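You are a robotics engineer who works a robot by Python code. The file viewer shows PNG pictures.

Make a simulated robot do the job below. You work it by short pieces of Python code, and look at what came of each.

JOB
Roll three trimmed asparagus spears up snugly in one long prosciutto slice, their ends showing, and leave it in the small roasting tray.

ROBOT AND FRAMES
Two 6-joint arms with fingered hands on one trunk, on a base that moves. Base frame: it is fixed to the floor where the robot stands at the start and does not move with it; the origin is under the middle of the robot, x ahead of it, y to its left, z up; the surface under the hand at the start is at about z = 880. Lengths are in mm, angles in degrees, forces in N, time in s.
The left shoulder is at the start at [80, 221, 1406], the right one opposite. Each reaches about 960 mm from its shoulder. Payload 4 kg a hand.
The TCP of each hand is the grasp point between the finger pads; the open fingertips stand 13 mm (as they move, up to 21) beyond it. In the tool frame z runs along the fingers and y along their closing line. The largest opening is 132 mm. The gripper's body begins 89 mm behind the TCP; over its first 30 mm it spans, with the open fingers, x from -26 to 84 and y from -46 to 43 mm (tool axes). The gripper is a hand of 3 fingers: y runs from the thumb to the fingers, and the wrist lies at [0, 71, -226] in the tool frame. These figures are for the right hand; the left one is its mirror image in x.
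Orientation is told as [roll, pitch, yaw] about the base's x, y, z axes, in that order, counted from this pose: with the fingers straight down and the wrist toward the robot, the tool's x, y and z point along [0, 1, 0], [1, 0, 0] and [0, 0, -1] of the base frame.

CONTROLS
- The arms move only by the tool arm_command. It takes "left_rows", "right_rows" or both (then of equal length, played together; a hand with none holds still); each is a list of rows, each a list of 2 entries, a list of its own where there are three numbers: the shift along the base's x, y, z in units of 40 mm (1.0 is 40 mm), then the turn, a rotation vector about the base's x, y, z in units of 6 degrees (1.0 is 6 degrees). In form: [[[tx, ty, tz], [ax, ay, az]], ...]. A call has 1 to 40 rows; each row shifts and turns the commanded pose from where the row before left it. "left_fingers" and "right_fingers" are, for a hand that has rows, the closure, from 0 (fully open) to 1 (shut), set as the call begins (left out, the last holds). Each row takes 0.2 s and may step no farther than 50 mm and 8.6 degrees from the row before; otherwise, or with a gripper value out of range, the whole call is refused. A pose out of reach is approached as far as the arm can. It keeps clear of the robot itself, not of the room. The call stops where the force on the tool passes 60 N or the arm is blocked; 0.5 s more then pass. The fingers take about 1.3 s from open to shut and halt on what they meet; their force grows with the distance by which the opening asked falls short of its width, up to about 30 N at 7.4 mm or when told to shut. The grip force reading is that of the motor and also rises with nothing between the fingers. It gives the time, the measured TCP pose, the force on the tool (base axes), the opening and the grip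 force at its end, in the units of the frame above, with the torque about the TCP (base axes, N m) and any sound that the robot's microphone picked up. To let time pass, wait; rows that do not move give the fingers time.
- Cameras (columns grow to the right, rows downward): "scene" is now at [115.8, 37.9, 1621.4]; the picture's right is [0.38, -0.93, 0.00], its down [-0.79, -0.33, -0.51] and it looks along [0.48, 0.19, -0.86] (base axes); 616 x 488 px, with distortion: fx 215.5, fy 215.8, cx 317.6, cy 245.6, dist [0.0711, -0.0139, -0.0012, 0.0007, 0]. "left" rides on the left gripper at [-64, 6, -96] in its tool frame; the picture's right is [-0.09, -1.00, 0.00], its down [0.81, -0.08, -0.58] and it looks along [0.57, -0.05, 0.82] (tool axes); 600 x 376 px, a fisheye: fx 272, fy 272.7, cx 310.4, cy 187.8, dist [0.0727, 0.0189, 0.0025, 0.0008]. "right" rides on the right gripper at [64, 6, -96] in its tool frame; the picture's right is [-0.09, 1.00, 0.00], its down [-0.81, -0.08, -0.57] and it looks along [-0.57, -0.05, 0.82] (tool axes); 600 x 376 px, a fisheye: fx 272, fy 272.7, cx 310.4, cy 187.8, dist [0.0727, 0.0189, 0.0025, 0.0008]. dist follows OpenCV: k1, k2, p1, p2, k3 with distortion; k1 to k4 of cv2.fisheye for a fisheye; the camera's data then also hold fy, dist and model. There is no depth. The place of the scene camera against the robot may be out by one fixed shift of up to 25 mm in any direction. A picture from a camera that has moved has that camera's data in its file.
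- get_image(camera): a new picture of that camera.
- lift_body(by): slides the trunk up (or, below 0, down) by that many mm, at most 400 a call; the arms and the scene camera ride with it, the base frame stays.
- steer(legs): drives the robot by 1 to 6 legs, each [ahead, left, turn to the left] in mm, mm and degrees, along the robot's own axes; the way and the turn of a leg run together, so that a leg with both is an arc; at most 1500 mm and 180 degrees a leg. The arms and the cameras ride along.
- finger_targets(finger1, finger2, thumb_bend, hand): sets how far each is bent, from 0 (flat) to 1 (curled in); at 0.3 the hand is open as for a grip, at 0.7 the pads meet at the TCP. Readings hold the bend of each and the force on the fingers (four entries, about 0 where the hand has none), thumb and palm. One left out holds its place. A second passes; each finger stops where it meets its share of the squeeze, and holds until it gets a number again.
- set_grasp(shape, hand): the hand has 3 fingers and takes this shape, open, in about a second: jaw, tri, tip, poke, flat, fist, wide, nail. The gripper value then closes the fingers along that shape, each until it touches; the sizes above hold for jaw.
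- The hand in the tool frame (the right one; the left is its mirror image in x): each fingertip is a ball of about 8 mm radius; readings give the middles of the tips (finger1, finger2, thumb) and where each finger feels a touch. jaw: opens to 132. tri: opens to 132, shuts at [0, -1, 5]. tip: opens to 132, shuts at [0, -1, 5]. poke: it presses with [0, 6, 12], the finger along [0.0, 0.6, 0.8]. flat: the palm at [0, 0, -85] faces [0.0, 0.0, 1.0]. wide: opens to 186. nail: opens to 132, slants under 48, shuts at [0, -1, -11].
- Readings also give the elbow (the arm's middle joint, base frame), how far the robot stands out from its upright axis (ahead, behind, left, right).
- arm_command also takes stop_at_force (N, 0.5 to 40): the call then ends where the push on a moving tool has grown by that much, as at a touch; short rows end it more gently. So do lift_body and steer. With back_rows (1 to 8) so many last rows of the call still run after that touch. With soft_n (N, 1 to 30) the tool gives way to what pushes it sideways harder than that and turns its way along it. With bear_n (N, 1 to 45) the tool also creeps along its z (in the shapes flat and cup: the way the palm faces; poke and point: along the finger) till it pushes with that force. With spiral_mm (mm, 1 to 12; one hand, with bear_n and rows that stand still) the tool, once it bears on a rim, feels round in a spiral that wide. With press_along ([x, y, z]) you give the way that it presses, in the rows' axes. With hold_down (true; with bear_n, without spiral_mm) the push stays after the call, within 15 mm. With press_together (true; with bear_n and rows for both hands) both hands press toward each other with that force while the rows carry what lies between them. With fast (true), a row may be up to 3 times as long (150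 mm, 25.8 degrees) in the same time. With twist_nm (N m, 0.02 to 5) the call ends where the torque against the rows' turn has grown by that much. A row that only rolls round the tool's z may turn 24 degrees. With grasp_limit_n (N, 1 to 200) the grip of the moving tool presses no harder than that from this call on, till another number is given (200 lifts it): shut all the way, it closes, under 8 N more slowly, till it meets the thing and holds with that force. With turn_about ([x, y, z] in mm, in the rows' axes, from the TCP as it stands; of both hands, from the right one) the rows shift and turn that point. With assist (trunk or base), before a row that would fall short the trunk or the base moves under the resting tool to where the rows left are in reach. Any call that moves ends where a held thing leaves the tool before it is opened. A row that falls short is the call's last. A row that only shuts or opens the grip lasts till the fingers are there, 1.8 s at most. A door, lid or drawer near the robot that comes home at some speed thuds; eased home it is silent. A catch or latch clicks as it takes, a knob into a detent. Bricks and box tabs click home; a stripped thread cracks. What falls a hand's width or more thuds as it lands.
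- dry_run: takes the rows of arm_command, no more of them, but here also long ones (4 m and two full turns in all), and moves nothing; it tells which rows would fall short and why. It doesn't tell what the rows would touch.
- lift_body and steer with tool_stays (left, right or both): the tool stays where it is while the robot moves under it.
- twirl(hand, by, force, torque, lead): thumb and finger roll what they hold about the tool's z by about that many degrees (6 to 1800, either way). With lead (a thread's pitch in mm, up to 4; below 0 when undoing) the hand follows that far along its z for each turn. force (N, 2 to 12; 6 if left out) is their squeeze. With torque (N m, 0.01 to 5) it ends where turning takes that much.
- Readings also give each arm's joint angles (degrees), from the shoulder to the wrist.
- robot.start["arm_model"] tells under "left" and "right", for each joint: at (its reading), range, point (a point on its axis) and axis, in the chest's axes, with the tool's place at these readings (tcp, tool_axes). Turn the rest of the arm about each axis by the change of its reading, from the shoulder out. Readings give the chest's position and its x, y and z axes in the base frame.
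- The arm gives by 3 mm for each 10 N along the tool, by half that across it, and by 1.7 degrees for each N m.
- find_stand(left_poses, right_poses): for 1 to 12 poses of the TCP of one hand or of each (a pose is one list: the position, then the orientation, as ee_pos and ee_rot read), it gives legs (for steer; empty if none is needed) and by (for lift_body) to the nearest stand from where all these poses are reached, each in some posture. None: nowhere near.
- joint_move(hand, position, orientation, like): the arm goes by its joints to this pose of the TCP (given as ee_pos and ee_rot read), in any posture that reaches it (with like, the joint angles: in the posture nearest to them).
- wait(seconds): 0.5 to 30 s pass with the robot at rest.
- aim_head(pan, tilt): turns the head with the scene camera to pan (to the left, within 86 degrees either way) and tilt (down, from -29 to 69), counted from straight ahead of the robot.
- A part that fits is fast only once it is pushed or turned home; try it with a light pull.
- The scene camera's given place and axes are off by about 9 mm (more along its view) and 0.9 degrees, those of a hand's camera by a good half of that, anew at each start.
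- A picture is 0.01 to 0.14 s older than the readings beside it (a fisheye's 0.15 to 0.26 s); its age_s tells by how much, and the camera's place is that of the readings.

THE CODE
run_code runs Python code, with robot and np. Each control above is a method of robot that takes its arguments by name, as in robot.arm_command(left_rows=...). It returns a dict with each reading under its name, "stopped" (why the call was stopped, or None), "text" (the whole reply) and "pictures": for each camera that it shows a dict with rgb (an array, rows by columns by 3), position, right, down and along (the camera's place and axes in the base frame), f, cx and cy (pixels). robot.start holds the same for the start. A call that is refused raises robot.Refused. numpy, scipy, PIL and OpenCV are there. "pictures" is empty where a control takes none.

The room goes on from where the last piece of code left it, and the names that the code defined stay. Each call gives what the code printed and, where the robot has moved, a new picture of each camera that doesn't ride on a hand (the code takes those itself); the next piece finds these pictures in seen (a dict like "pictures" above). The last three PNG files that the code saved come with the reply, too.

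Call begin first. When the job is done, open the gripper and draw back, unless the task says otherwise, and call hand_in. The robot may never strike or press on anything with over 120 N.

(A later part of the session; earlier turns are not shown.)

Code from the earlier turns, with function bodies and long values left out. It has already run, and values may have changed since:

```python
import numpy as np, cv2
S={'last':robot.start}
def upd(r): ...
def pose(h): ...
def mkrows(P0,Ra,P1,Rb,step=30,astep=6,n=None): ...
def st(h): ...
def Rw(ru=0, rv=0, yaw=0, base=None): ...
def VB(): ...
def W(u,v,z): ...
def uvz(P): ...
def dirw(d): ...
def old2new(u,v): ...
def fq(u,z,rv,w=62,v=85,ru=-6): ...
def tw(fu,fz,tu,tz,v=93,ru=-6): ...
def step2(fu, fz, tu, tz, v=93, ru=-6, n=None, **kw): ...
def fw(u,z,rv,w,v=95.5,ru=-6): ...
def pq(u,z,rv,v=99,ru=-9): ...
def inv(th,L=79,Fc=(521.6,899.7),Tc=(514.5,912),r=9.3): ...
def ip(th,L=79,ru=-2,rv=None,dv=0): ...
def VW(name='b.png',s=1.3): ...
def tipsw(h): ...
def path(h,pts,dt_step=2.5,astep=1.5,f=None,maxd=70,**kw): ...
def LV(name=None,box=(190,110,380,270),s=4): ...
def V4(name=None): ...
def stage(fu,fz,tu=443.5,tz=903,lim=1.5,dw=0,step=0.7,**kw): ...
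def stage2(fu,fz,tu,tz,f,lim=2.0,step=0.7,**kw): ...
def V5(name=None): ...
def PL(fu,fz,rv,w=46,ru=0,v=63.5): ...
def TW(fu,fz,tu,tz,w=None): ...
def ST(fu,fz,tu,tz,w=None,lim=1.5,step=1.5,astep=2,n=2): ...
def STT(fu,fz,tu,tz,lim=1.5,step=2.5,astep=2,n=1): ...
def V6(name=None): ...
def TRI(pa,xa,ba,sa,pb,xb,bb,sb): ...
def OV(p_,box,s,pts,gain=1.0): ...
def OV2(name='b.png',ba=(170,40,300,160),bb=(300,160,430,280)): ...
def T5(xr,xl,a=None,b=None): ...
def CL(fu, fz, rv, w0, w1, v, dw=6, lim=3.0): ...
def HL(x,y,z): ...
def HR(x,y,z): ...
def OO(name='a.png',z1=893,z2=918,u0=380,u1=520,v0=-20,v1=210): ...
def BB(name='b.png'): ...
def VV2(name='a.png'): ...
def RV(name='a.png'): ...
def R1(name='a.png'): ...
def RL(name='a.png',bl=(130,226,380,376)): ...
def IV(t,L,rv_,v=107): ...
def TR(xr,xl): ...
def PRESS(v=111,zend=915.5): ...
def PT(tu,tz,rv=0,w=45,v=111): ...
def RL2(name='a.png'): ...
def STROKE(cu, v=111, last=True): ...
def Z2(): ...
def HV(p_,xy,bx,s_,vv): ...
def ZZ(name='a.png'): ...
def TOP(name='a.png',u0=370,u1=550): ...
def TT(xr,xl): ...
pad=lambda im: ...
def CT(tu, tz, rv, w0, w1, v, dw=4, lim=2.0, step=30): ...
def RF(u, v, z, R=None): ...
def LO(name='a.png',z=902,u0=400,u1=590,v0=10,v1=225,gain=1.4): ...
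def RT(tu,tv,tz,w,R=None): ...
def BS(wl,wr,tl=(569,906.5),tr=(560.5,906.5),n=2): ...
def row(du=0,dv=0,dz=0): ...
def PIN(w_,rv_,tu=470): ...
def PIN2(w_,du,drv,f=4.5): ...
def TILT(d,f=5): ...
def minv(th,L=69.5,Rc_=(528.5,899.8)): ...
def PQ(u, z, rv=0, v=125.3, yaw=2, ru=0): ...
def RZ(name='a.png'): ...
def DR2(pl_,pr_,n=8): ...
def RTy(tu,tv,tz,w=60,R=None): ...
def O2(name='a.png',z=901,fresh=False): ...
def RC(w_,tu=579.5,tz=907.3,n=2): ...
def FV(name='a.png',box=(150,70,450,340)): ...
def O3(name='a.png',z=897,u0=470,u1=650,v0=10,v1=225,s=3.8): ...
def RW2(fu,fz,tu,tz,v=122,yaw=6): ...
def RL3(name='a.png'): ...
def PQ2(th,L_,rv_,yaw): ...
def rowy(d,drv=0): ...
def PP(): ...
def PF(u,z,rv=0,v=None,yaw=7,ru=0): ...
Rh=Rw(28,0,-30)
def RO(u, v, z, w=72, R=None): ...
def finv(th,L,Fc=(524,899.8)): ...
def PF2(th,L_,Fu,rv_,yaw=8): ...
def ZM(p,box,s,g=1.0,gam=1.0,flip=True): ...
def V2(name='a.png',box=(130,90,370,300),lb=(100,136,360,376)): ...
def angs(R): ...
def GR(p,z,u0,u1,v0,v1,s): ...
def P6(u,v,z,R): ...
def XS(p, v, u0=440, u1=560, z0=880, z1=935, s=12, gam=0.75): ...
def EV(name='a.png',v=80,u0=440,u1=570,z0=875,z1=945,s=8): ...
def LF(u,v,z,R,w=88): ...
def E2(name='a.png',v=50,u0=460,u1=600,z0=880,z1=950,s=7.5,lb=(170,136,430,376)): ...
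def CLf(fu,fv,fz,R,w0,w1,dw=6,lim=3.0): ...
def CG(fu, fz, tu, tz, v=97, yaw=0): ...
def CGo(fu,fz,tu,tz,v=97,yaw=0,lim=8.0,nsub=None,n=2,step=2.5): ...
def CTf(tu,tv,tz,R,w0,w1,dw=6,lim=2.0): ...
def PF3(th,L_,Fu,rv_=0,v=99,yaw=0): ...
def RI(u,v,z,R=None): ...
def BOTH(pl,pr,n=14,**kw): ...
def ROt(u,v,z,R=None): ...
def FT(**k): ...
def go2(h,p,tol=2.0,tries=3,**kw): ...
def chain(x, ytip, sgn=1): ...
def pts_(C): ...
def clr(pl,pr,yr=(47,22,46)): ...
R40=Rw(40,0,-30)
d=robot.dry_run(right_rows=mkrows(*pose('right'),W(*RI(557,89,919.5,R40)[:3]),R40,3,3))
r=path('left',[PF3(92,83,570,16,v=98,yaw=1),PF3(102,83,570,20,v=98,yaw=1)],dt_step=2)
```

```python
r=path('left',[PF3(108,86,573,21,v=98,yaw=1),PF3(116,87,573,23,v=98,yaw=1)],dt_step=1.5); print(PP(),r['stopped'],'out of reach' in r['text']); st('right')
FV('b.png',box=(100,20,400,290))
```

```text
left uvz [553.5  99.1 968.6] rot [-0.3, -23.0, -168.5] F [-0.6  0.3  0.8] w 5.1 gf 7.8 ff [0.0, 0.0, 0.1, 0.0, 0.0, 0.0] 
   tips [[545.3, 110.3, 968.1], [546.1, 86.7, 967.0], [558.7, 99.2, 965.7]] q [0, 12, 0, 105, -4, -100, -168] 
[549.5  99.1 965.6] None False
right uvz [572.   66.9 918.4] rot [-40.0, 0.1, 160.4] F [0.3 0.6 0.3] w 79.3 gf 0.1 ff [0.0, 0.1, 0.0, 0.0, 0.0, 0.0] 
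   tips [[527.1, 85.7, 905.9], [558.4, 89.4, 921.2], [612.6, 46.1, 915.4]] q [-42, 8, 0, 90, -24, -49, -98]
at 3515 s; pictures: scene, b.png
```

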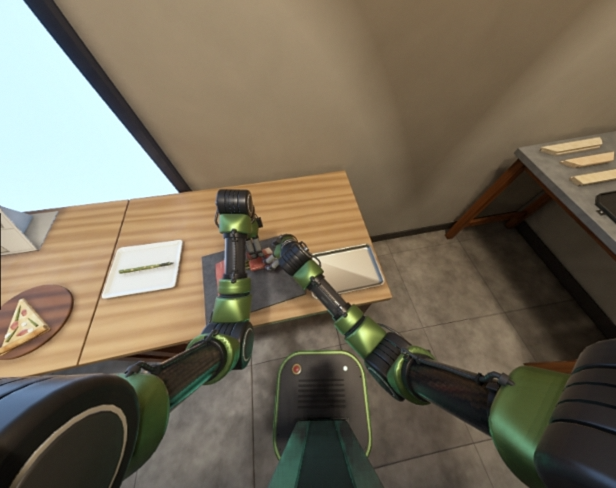

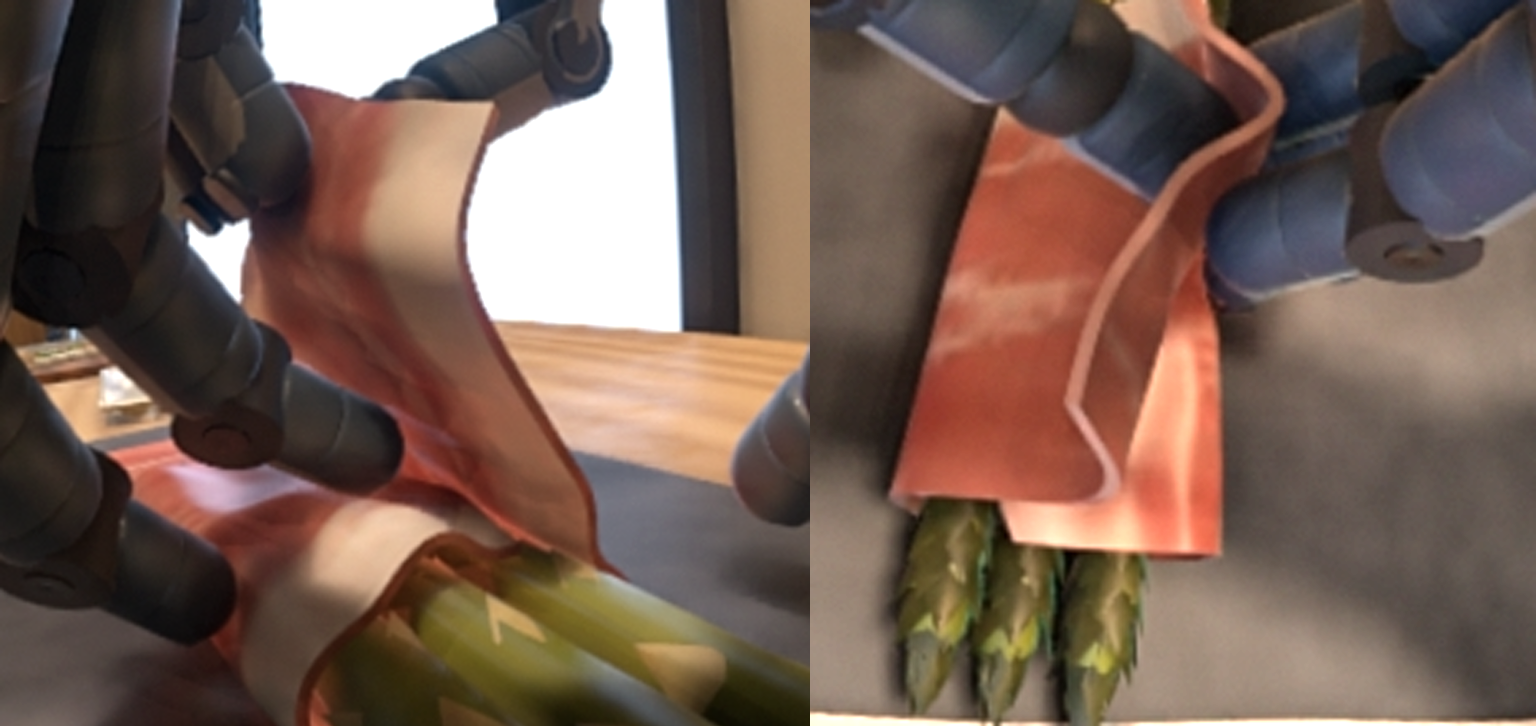

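```python
r=path('left',[PF3(100,86,573,18,v=98,yaw=1),PF3(82,85,574,12,v=98,yaw=1)],dt_step=2.5); print(PP())
o=tipsw('right')[0]
r=go2('right',ROt(o[0],o[1],o[2],Rw(40,-10,-30)),dt_step=1.5,astep=1.5)
FT(finger2=0.555)
r=go2('right',ROt(o[0],o[1],o[2]-1.5,Rw(38,1,-30)),dt_step=1.0,astep=1.2,stop_at_force=2); print(r['stopped'])
FV('a.png',box=(100,20,400,290))
O3('c.png',z=907,u0=490,u1=630,v0=-30,v1=200,s=3.4)
```

```text
left uvz [596.7  98.3 975.6] rot [0.2, -12.2, -168.6] F [ 0.1  1.  -0.1] w 5.1 gf 7.7 ff [0.0, 0.0, 0.0, 0.0, 0.1, 0.0] 
   tips [[588.7, 109.4, 973.5], [589.1, 85.9, 974.8], [602.3, 98.3, 973.7]] q [0, 12, 0, 106, -6, -91, -168] 
[593.3  98.2 971.9]
right uvz [569.8  67.7 926.7] rot [-40.2, 9.8, 160.4] F [-0.3 -0.7  0.2] w 79.0 gf 0.1 ff [0.0, 0.1, 0.0, 0.0, 0.0, 0.0] 
   tips [[527.7, 85.0, 907.3], [556.0, 90.2, 925.7], [610.3, 46.9, 931.4]] q [-45, 6, 0, 92, -37, -45, -92] 
right uvz [570.1  67.6 926.9] rot [-40.2, 9.8, 160.4] F [-0.3  0.2  0.7] w 79.0 gf 0.1 ff [0.0, 0.0, 0.1, 0.0, 0.1, 0.0] 
   tips [[528.0, 85.0, 907.5], [547.2, 95.4, 925.1], [610.6, 46.8, 931.6]] q [-45, 6, 0, 92, -37, -45, -92] 
right uvz [569.6  67.  915.3] rot [-38.2, -0.6, 160.6] F [-0.1  0.4  0.8] w 78.9 gf 0.0 ff [0.0, 0.1, 0.0, 0.1, 0.0, 0.0] 
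   tips [[525.0, 85.2, 904.6], [547.0, 94.7, 919.2], [610.3, 46.2, 911.6]] q [-42, 9, 0, 89, -23, -51, -99] 
None
at 3527 s; pictures: scene, a.png, c.png
```

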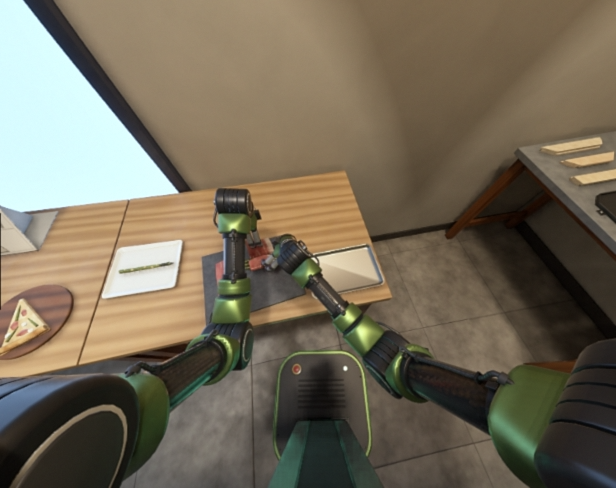

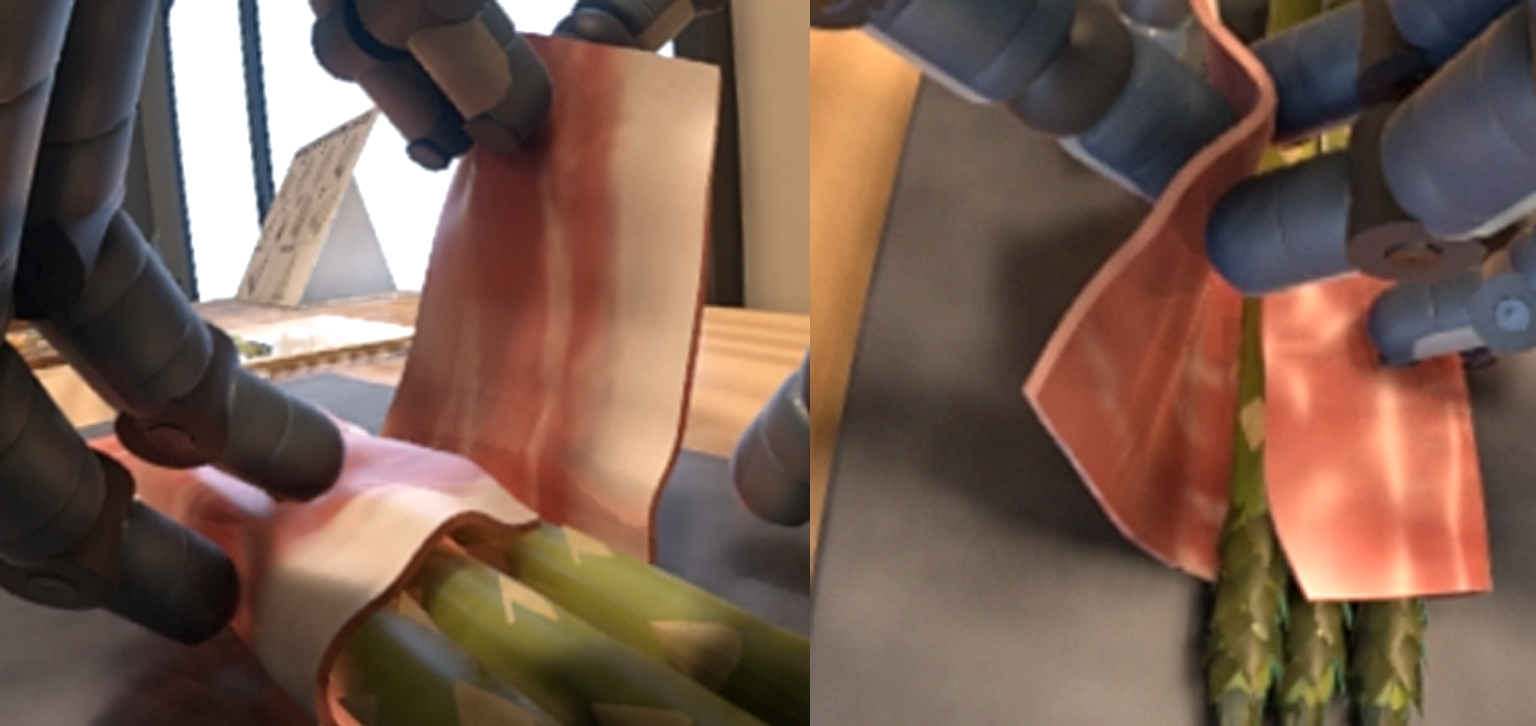

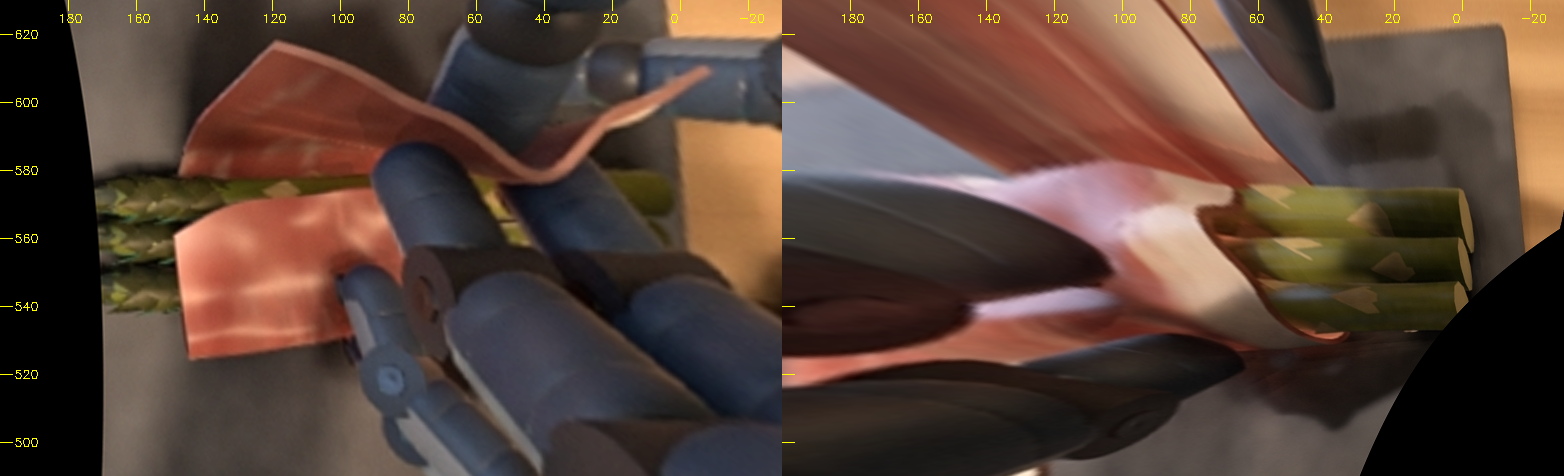

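```python
r=path('left',[PF3(80,80,578,12,v=98,yaw=1)],dt_step=2); print(PP())
o=tipsw('right')[0]
r=go2('right',ROt(o[0]+5.5,o[1],o[2]-0.8,Rw(38,1,-30)),dt_step=0.8)
r=upd(robot.finger_targets(hand='right',finger2=0.61)); st('right')
FV('a.png',box=(100,20,400,290))
O3('c.png',z=907,u0=490,u1=630,v0=-30,v1=200,s=3.4)
```

```text
left uvz [599.9  97.8 968.3] rot [-0.2, -11.9, -168.6] F [-0.1 -0.5 -0.5] w 5.1 gf 7.9 ff [0.0, 0.1, 0.0, 0.0, 0.1, 0.1] 
   tips [[591.9, 109.0, 966.2], [592.3, 85.5, 967.3], [605.5, 97.9, 966.4]] q [0, 12, 0, 105, -7, -89, -168] 
[596.5  97.7 964.6]
right uvz [576.3  67.6 913.9] rot [-38.2, -1.0, 160.2] F [-1.4 -0.3  0.3] w 79.2 gf 0.1 ff [0.1, 0.0, 0.0, 0.0, 0.0, 0.0] 
   tips [[531.7, 86.1, 903.5], [553.9, 95.4, 918.0], [616.8, 46.5, 909.9]] q [-42, 10, 0, 88, -23, -50, -99] 
right uvz [575.9  67.3 914.1] rot [-38.1, -0.9, 160.0] F [-0.3  0.3  0.9] w 79.1 gf 0.1 ff [0.1, 0.0, 0.1, 0.1, 0.1, 0.1] 
   tips [[531.4, 86.0, 903.7], [557.9, 93.1, 918.6], [616.3, 46.2, 910.2]] q [-42, 10, 0, 88, -23, -51, -99]
at 3533 s; pictures: scene, a.png, c.png
```

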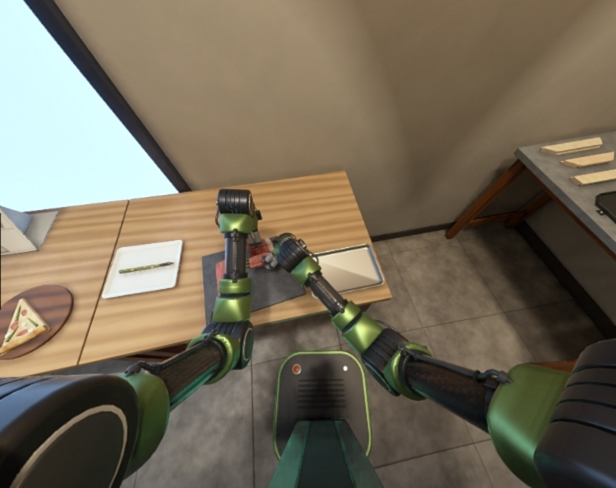

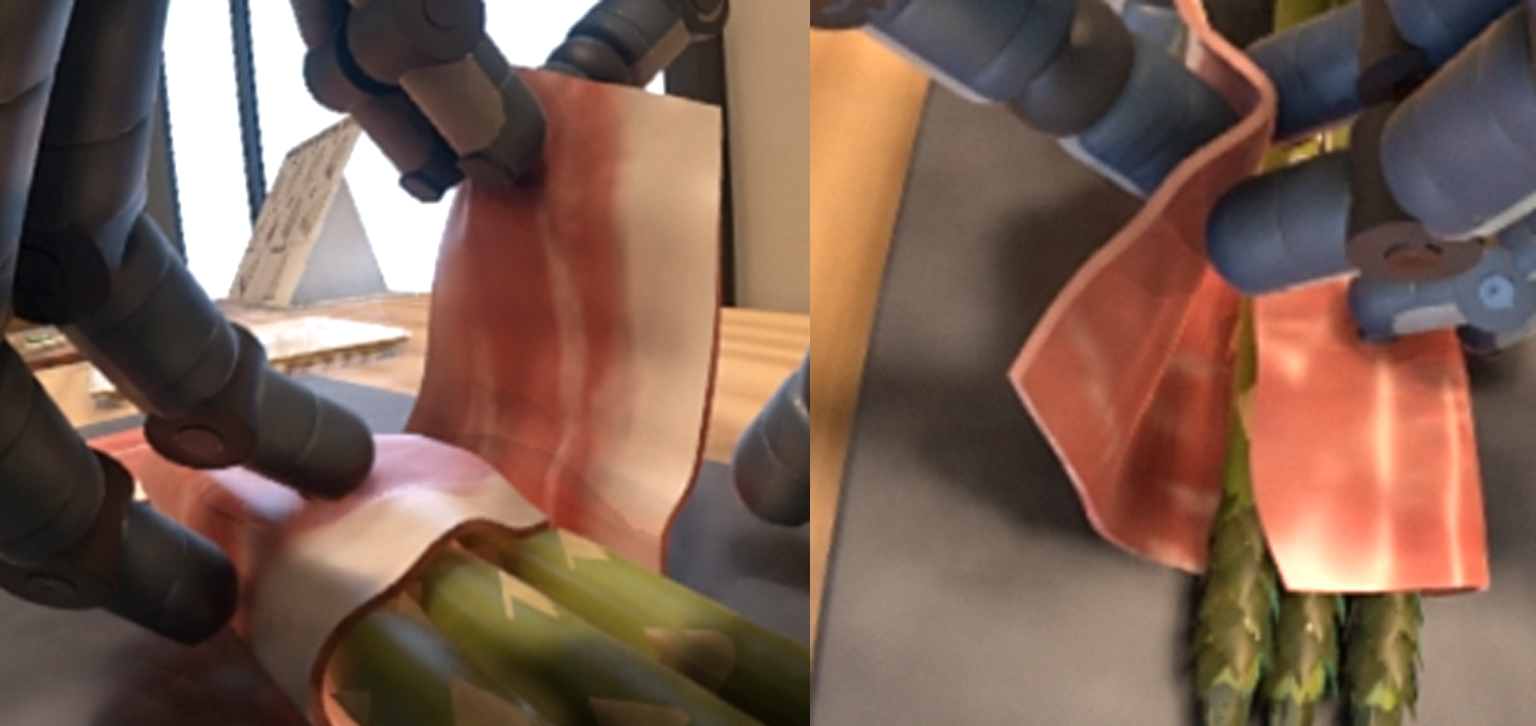

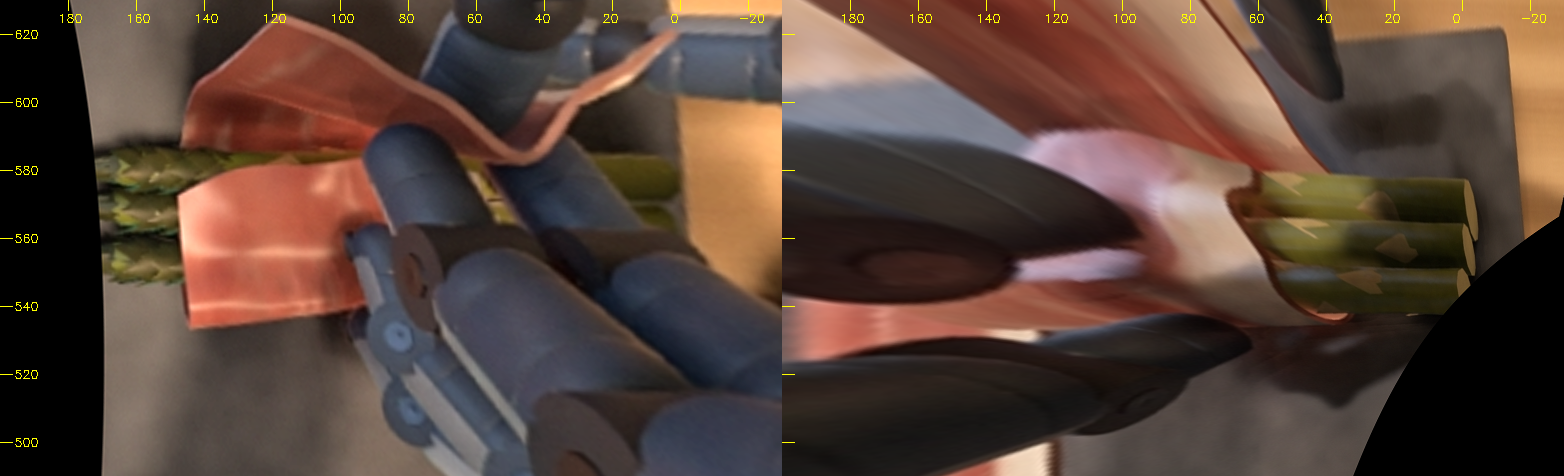

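```python
import inspect
st('left'); st('right')
```

```text
left uvz [599.8  97.9 968.3] rot [-0.2, -11.9, -168.6] F [-0.8 -0.1 -0.3] w 5.1 gf 8.2 ff [0.1, 0.0, 0.1, 0.0, 0.0, 0.0] 
   tips [[591.8, 109.1, 966.2], [592.2, 85.6, 967.3], [605.4, 98.0, 966.4]] q [0, 12, 0, 105, -7, -89, -168] 
right uvz [574.5  67.5 915.6] rot [-38.3, -1.0, 160.2] F [-0.4  1.4  2.5] w 79.1 gf 0.0 ff [0.1, 0.0, 0.1, 0.0, 0.0, 0.0] 
   tips [[529.9, 86.1, 905.2], [559.2, 92.1, 918.9], [615.0, 46.5, 911.6]] q [-42, 10, 0, 88, -23, -51, -99]
at 3533 s; pictures: none, as the robot has not moved
```

```python
FV('a.png',box=(100,20,400,290)); O3('b.png',z=905,u0=500,u1=660,v0=-10,v1=200,s=3.6); print(PP())
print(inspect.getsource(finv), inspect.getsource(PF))
```

```text
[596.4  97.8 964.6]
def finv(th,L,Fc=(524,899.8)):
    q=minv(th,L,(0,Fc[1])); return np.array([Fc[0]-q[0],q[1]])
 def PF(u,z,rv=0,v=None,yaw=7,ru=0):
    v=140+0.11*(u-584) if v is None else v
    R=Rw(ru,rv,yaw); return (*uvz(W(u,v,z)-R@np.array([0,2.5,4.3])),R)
at 3534 s; pictures: scene, a.png, b.png
```

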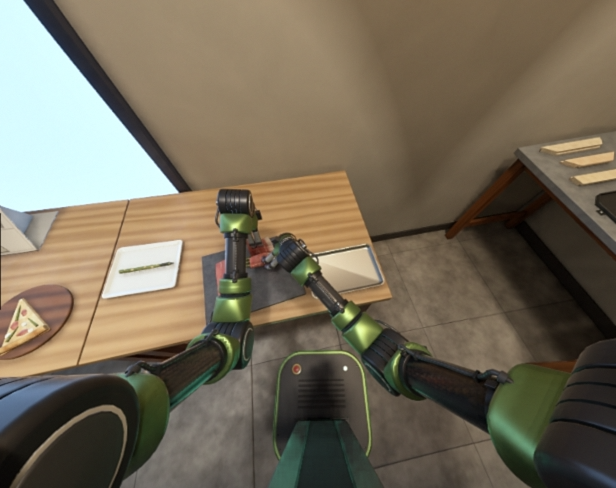

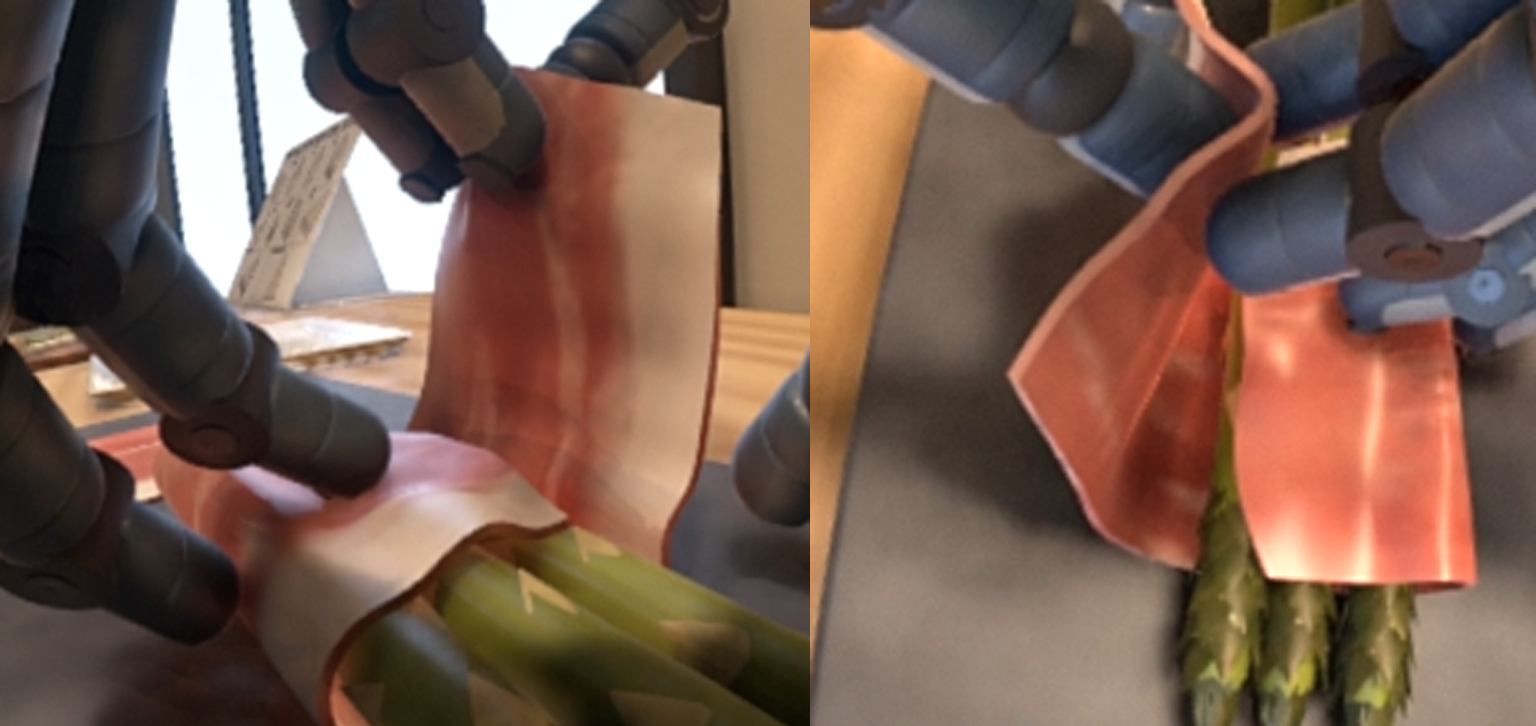

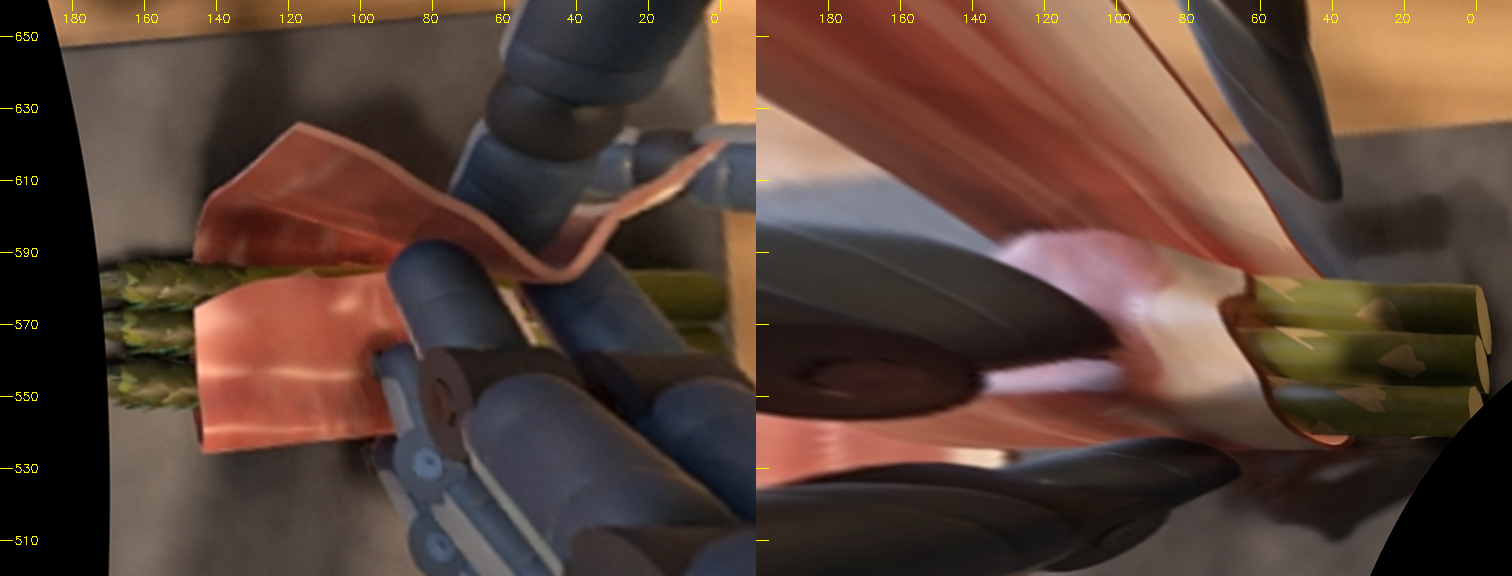

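```python
for th in (80,90,100,110,120,130,140,150,160,170,180):
    print(th,[np.round(finv(th,L,(579,899.6)),1) for L in (80,82,84)])
pr=(*uvz(pose('right')[0]),pose('right')[1])
for th,rv in ((90,14),(100,17),(110,20),(116,22),(120,23)):
    print(th,clr(PF3(th,82,579,rv,98,1),pr))
```

```text
80 [array([599. , 965.7]), array([599.3, 967.7]), array([599.7, 969.6])]
90 [array([587.5, 966.7]), array([587.5, 968.7]), array([587.5, 970.7])]
100 [array([576.3, 965.7]), array([576. , 967.7]), array([575.6, 969.7])]
110 [array([565.7, 962.9]), array([565. , 964.8]), array([564.3, 966.6])]
120 [array([556. , 958.4]), array([555. , 960.1]), array([554. , 961.8])]
130 [array([547.5, 952.4]), array([546.2, 953.9]), array([544.9, 955.5])]
140 [array([540.3, 945.2]), array([538.8, 946.5]), array([537.2, 947.8])]
150 [array([534.7, 937.2]), array([532.9, 938.2]), array([531.2, 939.2])]
160 [array([530.5, 928.3]), array([528.6, 929. ]), array([526.8, 929.7])]
170 [array([528.1, 919.1]), array([526.1, 919.5]), array([524.1, 919.8])]
180 [array([527.3, 910. ]), array([525.3, 910. ]), array([523.3, 910. ])]
90 [75. 53. 77.]
100 [67. 44. 78.]
110 [59. 35. 77.]
116 [54. 30. 77.]
120 [51. 27. 76.]
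at 3534 s; pictures: none, as the robot has not moved
```

```python
r=path('left',[PF3(85,81,579,13,98,1),PF3(92,82,579,15,98,1)],dt_step=2,astep=1.5); print(r['stopped'],PP(),r['left_ft_force'])
FV('a.png',box=(100,20,400,290))
```

```text
left uvz [589.7  97.6 973.6] rot [-0.1, -14.9, -168.2] F [ 0.1 -0.2  0.1] w 5.1 gf 8.1 ff [0.0, 0.1, 0.0, 0.1, 0.0, 0.0] 
   tips [[581.5, 108.8, 971.9], [582.1, 85.3, 973.1], [595.2, 97.8, 971.4]] q [0, 12, 0, 105, -6, -93, -168] 
None [586.1  97.6 970.1] [0.1, -0.2, 0.1]
at 3536 s; pictures: scene, a.png
```

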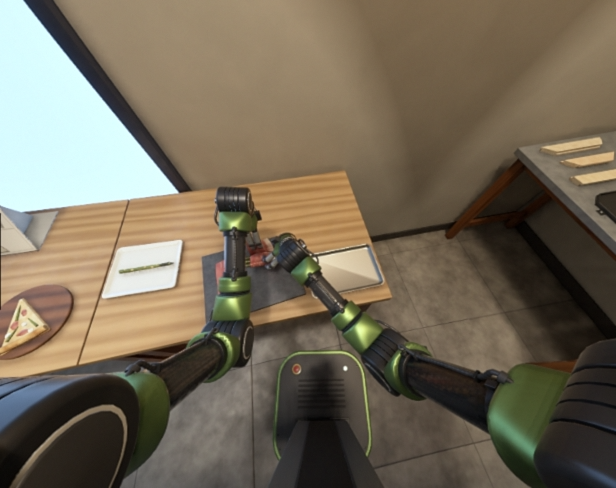

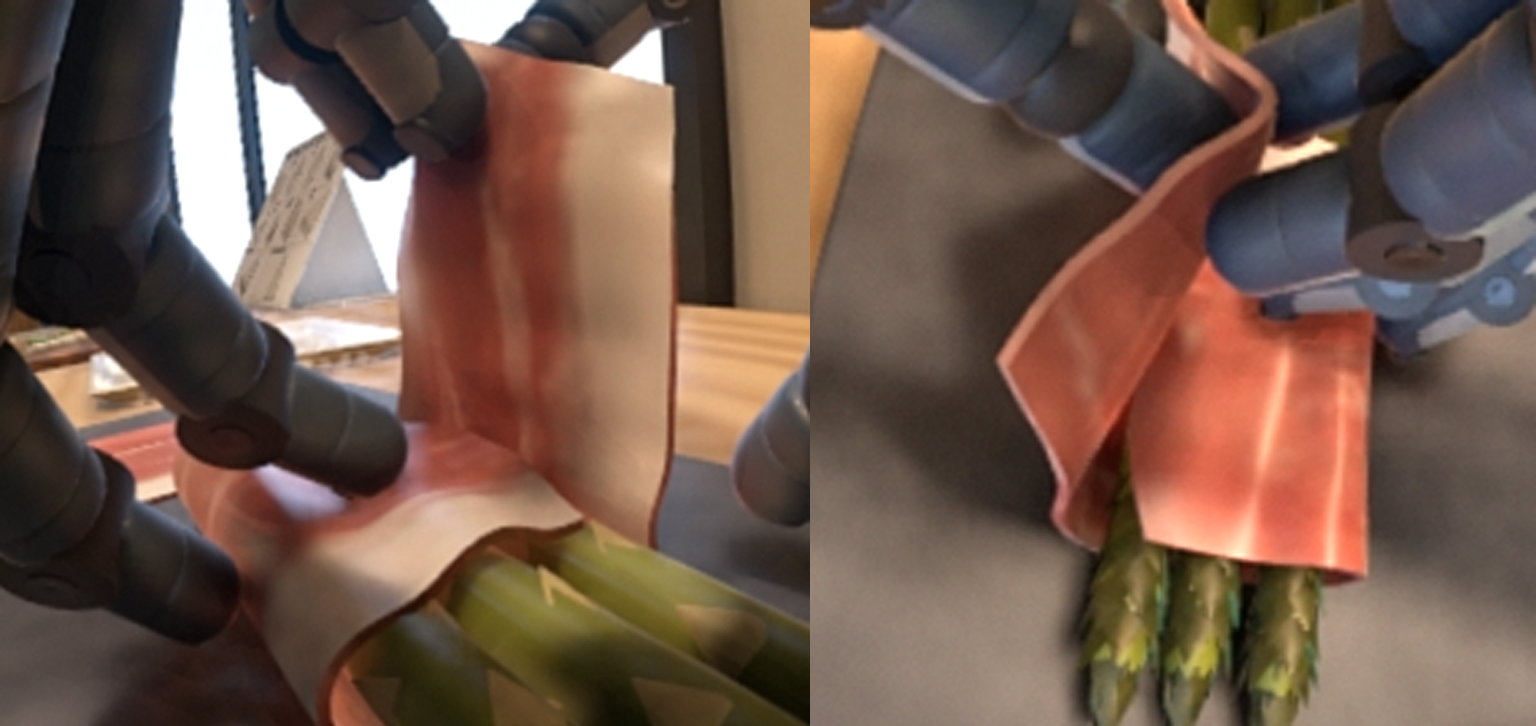

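```python
r=path('left',[PF3(100,81.5,579,17,98,1),PF3(110,81.5,579,20,98,1)],dt_step=2,astep=1.5); print(r['stopped'],PP(),r['left_ft_force']); st('right')
FV('a.png',box=(100,20,400,290))
```

```text
left uvz [568.7  99.1 967.6] rot [0.0, -20.2, -168.5] F [-0.1 -0.2 -0.7] w 5.1 gf 8.2 ff [0.0, 0.0, 0.0, 0.0, 0.0, 0.0] 
   tips [[560.4, 110.2, 966.6], [561.1, 86.7, 967.8], [574.0, 99.2, 964.9]] q [0, 12, 0, 104, -5, -97, -168] 
None [564.8  99.  964.4] [-0.1, -0.2, -0.7]
right uvz [574.5  67.1 915.6] rot [-38.3, -1.0, 160.2] F [-0.4  0.8  3. ] w 79.0 gf 1.0 ff [0.0, 1.3, 0.0, 0.0, 0.0, 0.1] 
   tips [[529.9, 85.7, 905.2], [561.6, 89.0, 919.9], [615.0, 46.1, 911.6]] q [-42, 10, 0, 88, -23, -51, -99]
at 3540 s; pictures: scene, a.png
```

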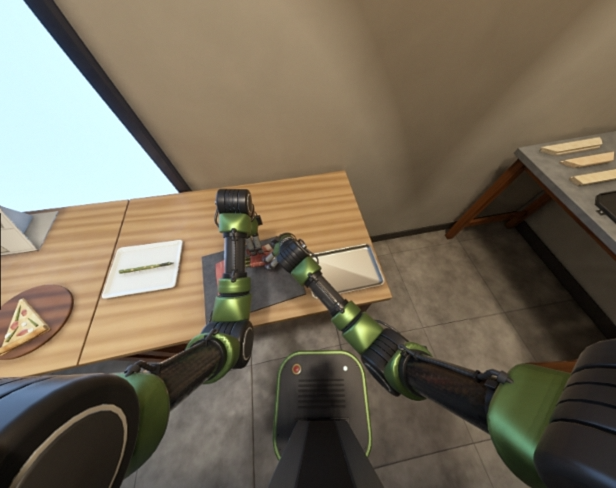

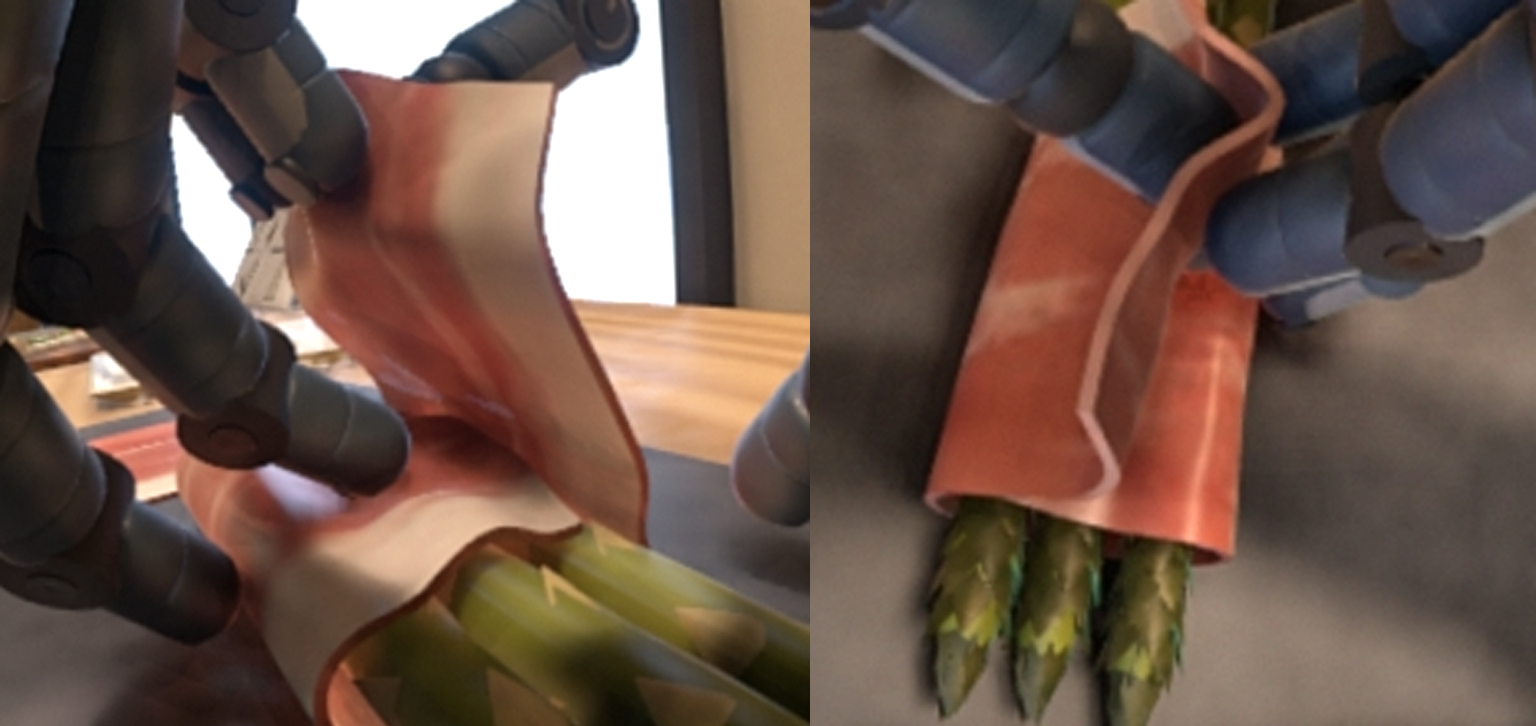

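```python
r=path('left',[PF3(112,84.5,579,21,98,1)],dt_step=1,astep=1.5); print(r['stopped'],PP(),r['left_ft_force']); st('right')
FV('a.png',box=(100,20,400,290))
```

```text
left uvz [566.   97.3 968.7] rot [0.0, -20.7, -168.4] F [ 0.2  0.2 -0.7] w 5.1 gf 8.6 ff [0.0, 0.0, 0.0, 0.0, 0.0, 0.0] 
   tips [[557.7, 108.5, 967.8], [558.4, 85.0, 969.0], [571.3, 97.4, 966.0]] q [0, 12, 0, 105, -5, -98, -168] 
None [562.1  97.3 965.6] [0.2, 0.2, -0.7]
right uvz [574.5  67.1 915.6] rot [-38.3, -1.0, 160.3] F [-1.3  0.6  2.3] w 79.0 gf 0.8 ff [0.0, 1.4, 0.0, 0.1, 0.0, 0.1] 
   tips [[529.9, 85.6, 905.2], [561.6, 89.0, 919.9], [615.0, 46.1, 911.6]] q [-42, 10, 0, 88, -23, -51, -99]
at 3545 s; pictures: scene, a.png
```

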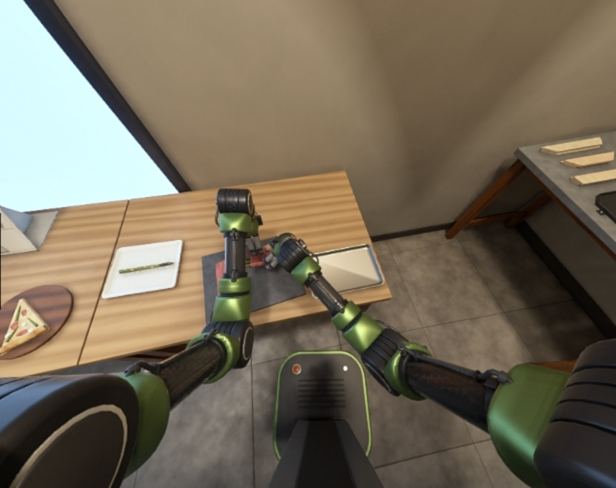

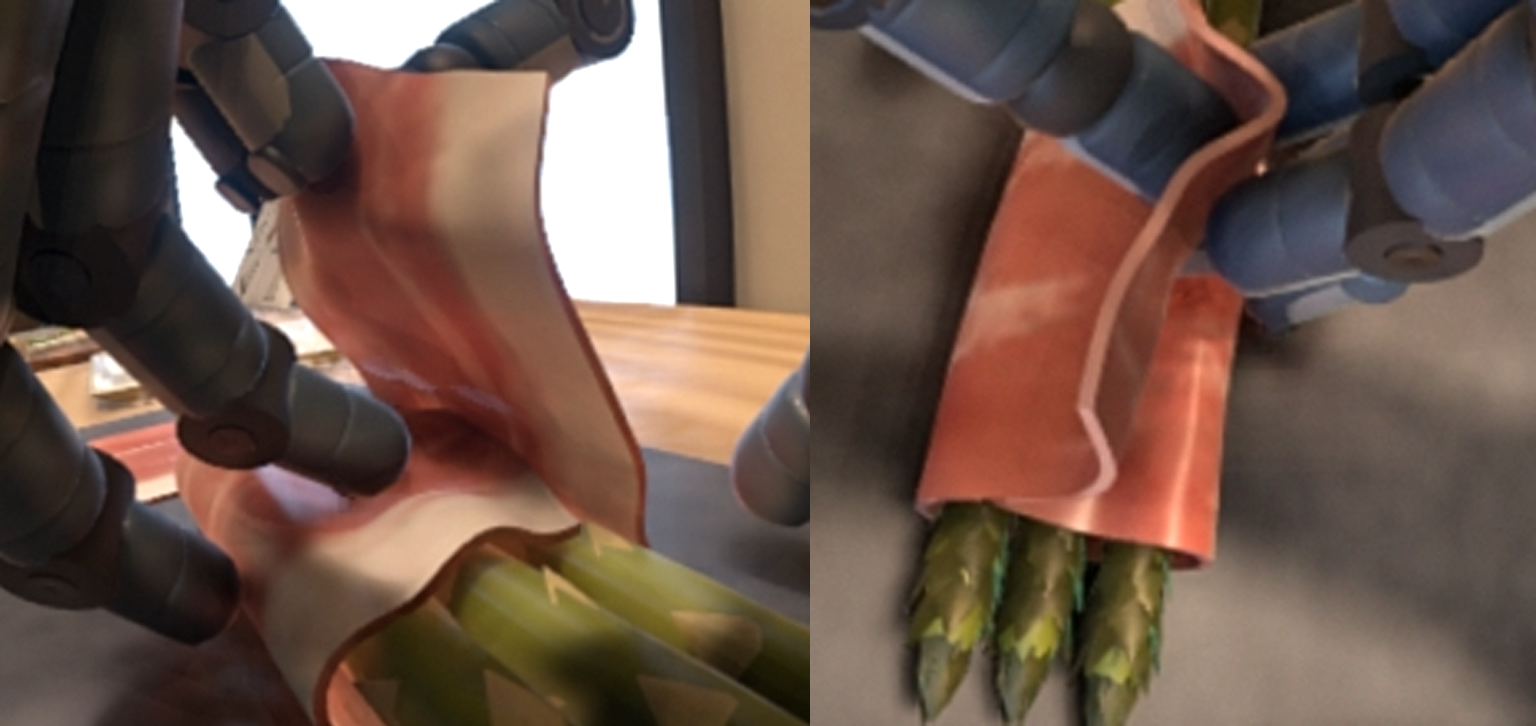

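```python
r=path('left',[PF3(119,84,579,23,98,1)],dt_step=1.5,astep=1.5); print(r['stopped'],PP(),r['left_ft_force']); st('right')
FV('a.png',box=(100,20,400,290)); O3('b.png',z=908,u0=500,u1=660,v0=-10,v1=200,s=3.6)
print(S['last']['right_fingertips'], S['last'].get('right_bend'), [k for k in S['last'].keys() if 'right' in k])
```

```text
left uvz [560.7  97.2 963.9] rot [0.2, -22.7, -168.5] F [ 0.4  0.2 -0.7] w 5.1 gf 7.6 ff [0.0, 0.0, 0.1, 0.0, 0.0, 0.0] 
   tips [[552.4, 108.3, 963.2], [553.1, 84.9, 964.5], [565.9, 97.3, 961.0]] q [0, 12, 0, 104, -4, -99, -168] 
None [556.7  97.1 960.9] [0.4, 0.3, -0.7]
right uvz [574.4  67.1 915.7] rot [-38.3, -1.0, 160.3] F [-0.9  1.   2.2] w 79.0 gf 1.1 ff [0.0, 1.6, 0.1, 0.1, 0.0, 0.0] 
   tips [[529.8, 85.6, 905.3], [561.5, 89.0, 920.0], [614.9, 46.1, 911.7]] q [-42, 10, 0, 88, -23, -51, -99] 
[[12.0, 47.7, 4.8], [-12.2, 22.3, 4.6], [0.2, -45.6, 3.9]] [0.46, 0.62, 0.48] ['right_ee_pos', 'right_ee_rot', 'right_ft_force', 'right_mean force', 'right_torque', 'right_width', 'right_finger_force', 'right_shape', 'right_bend', 'right_finger forces', 'right_fingertips', 'right_touch', 'right_joint angles', 'right_elbow']
at 3550 s; pictures: scene, a.png, b.png
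```

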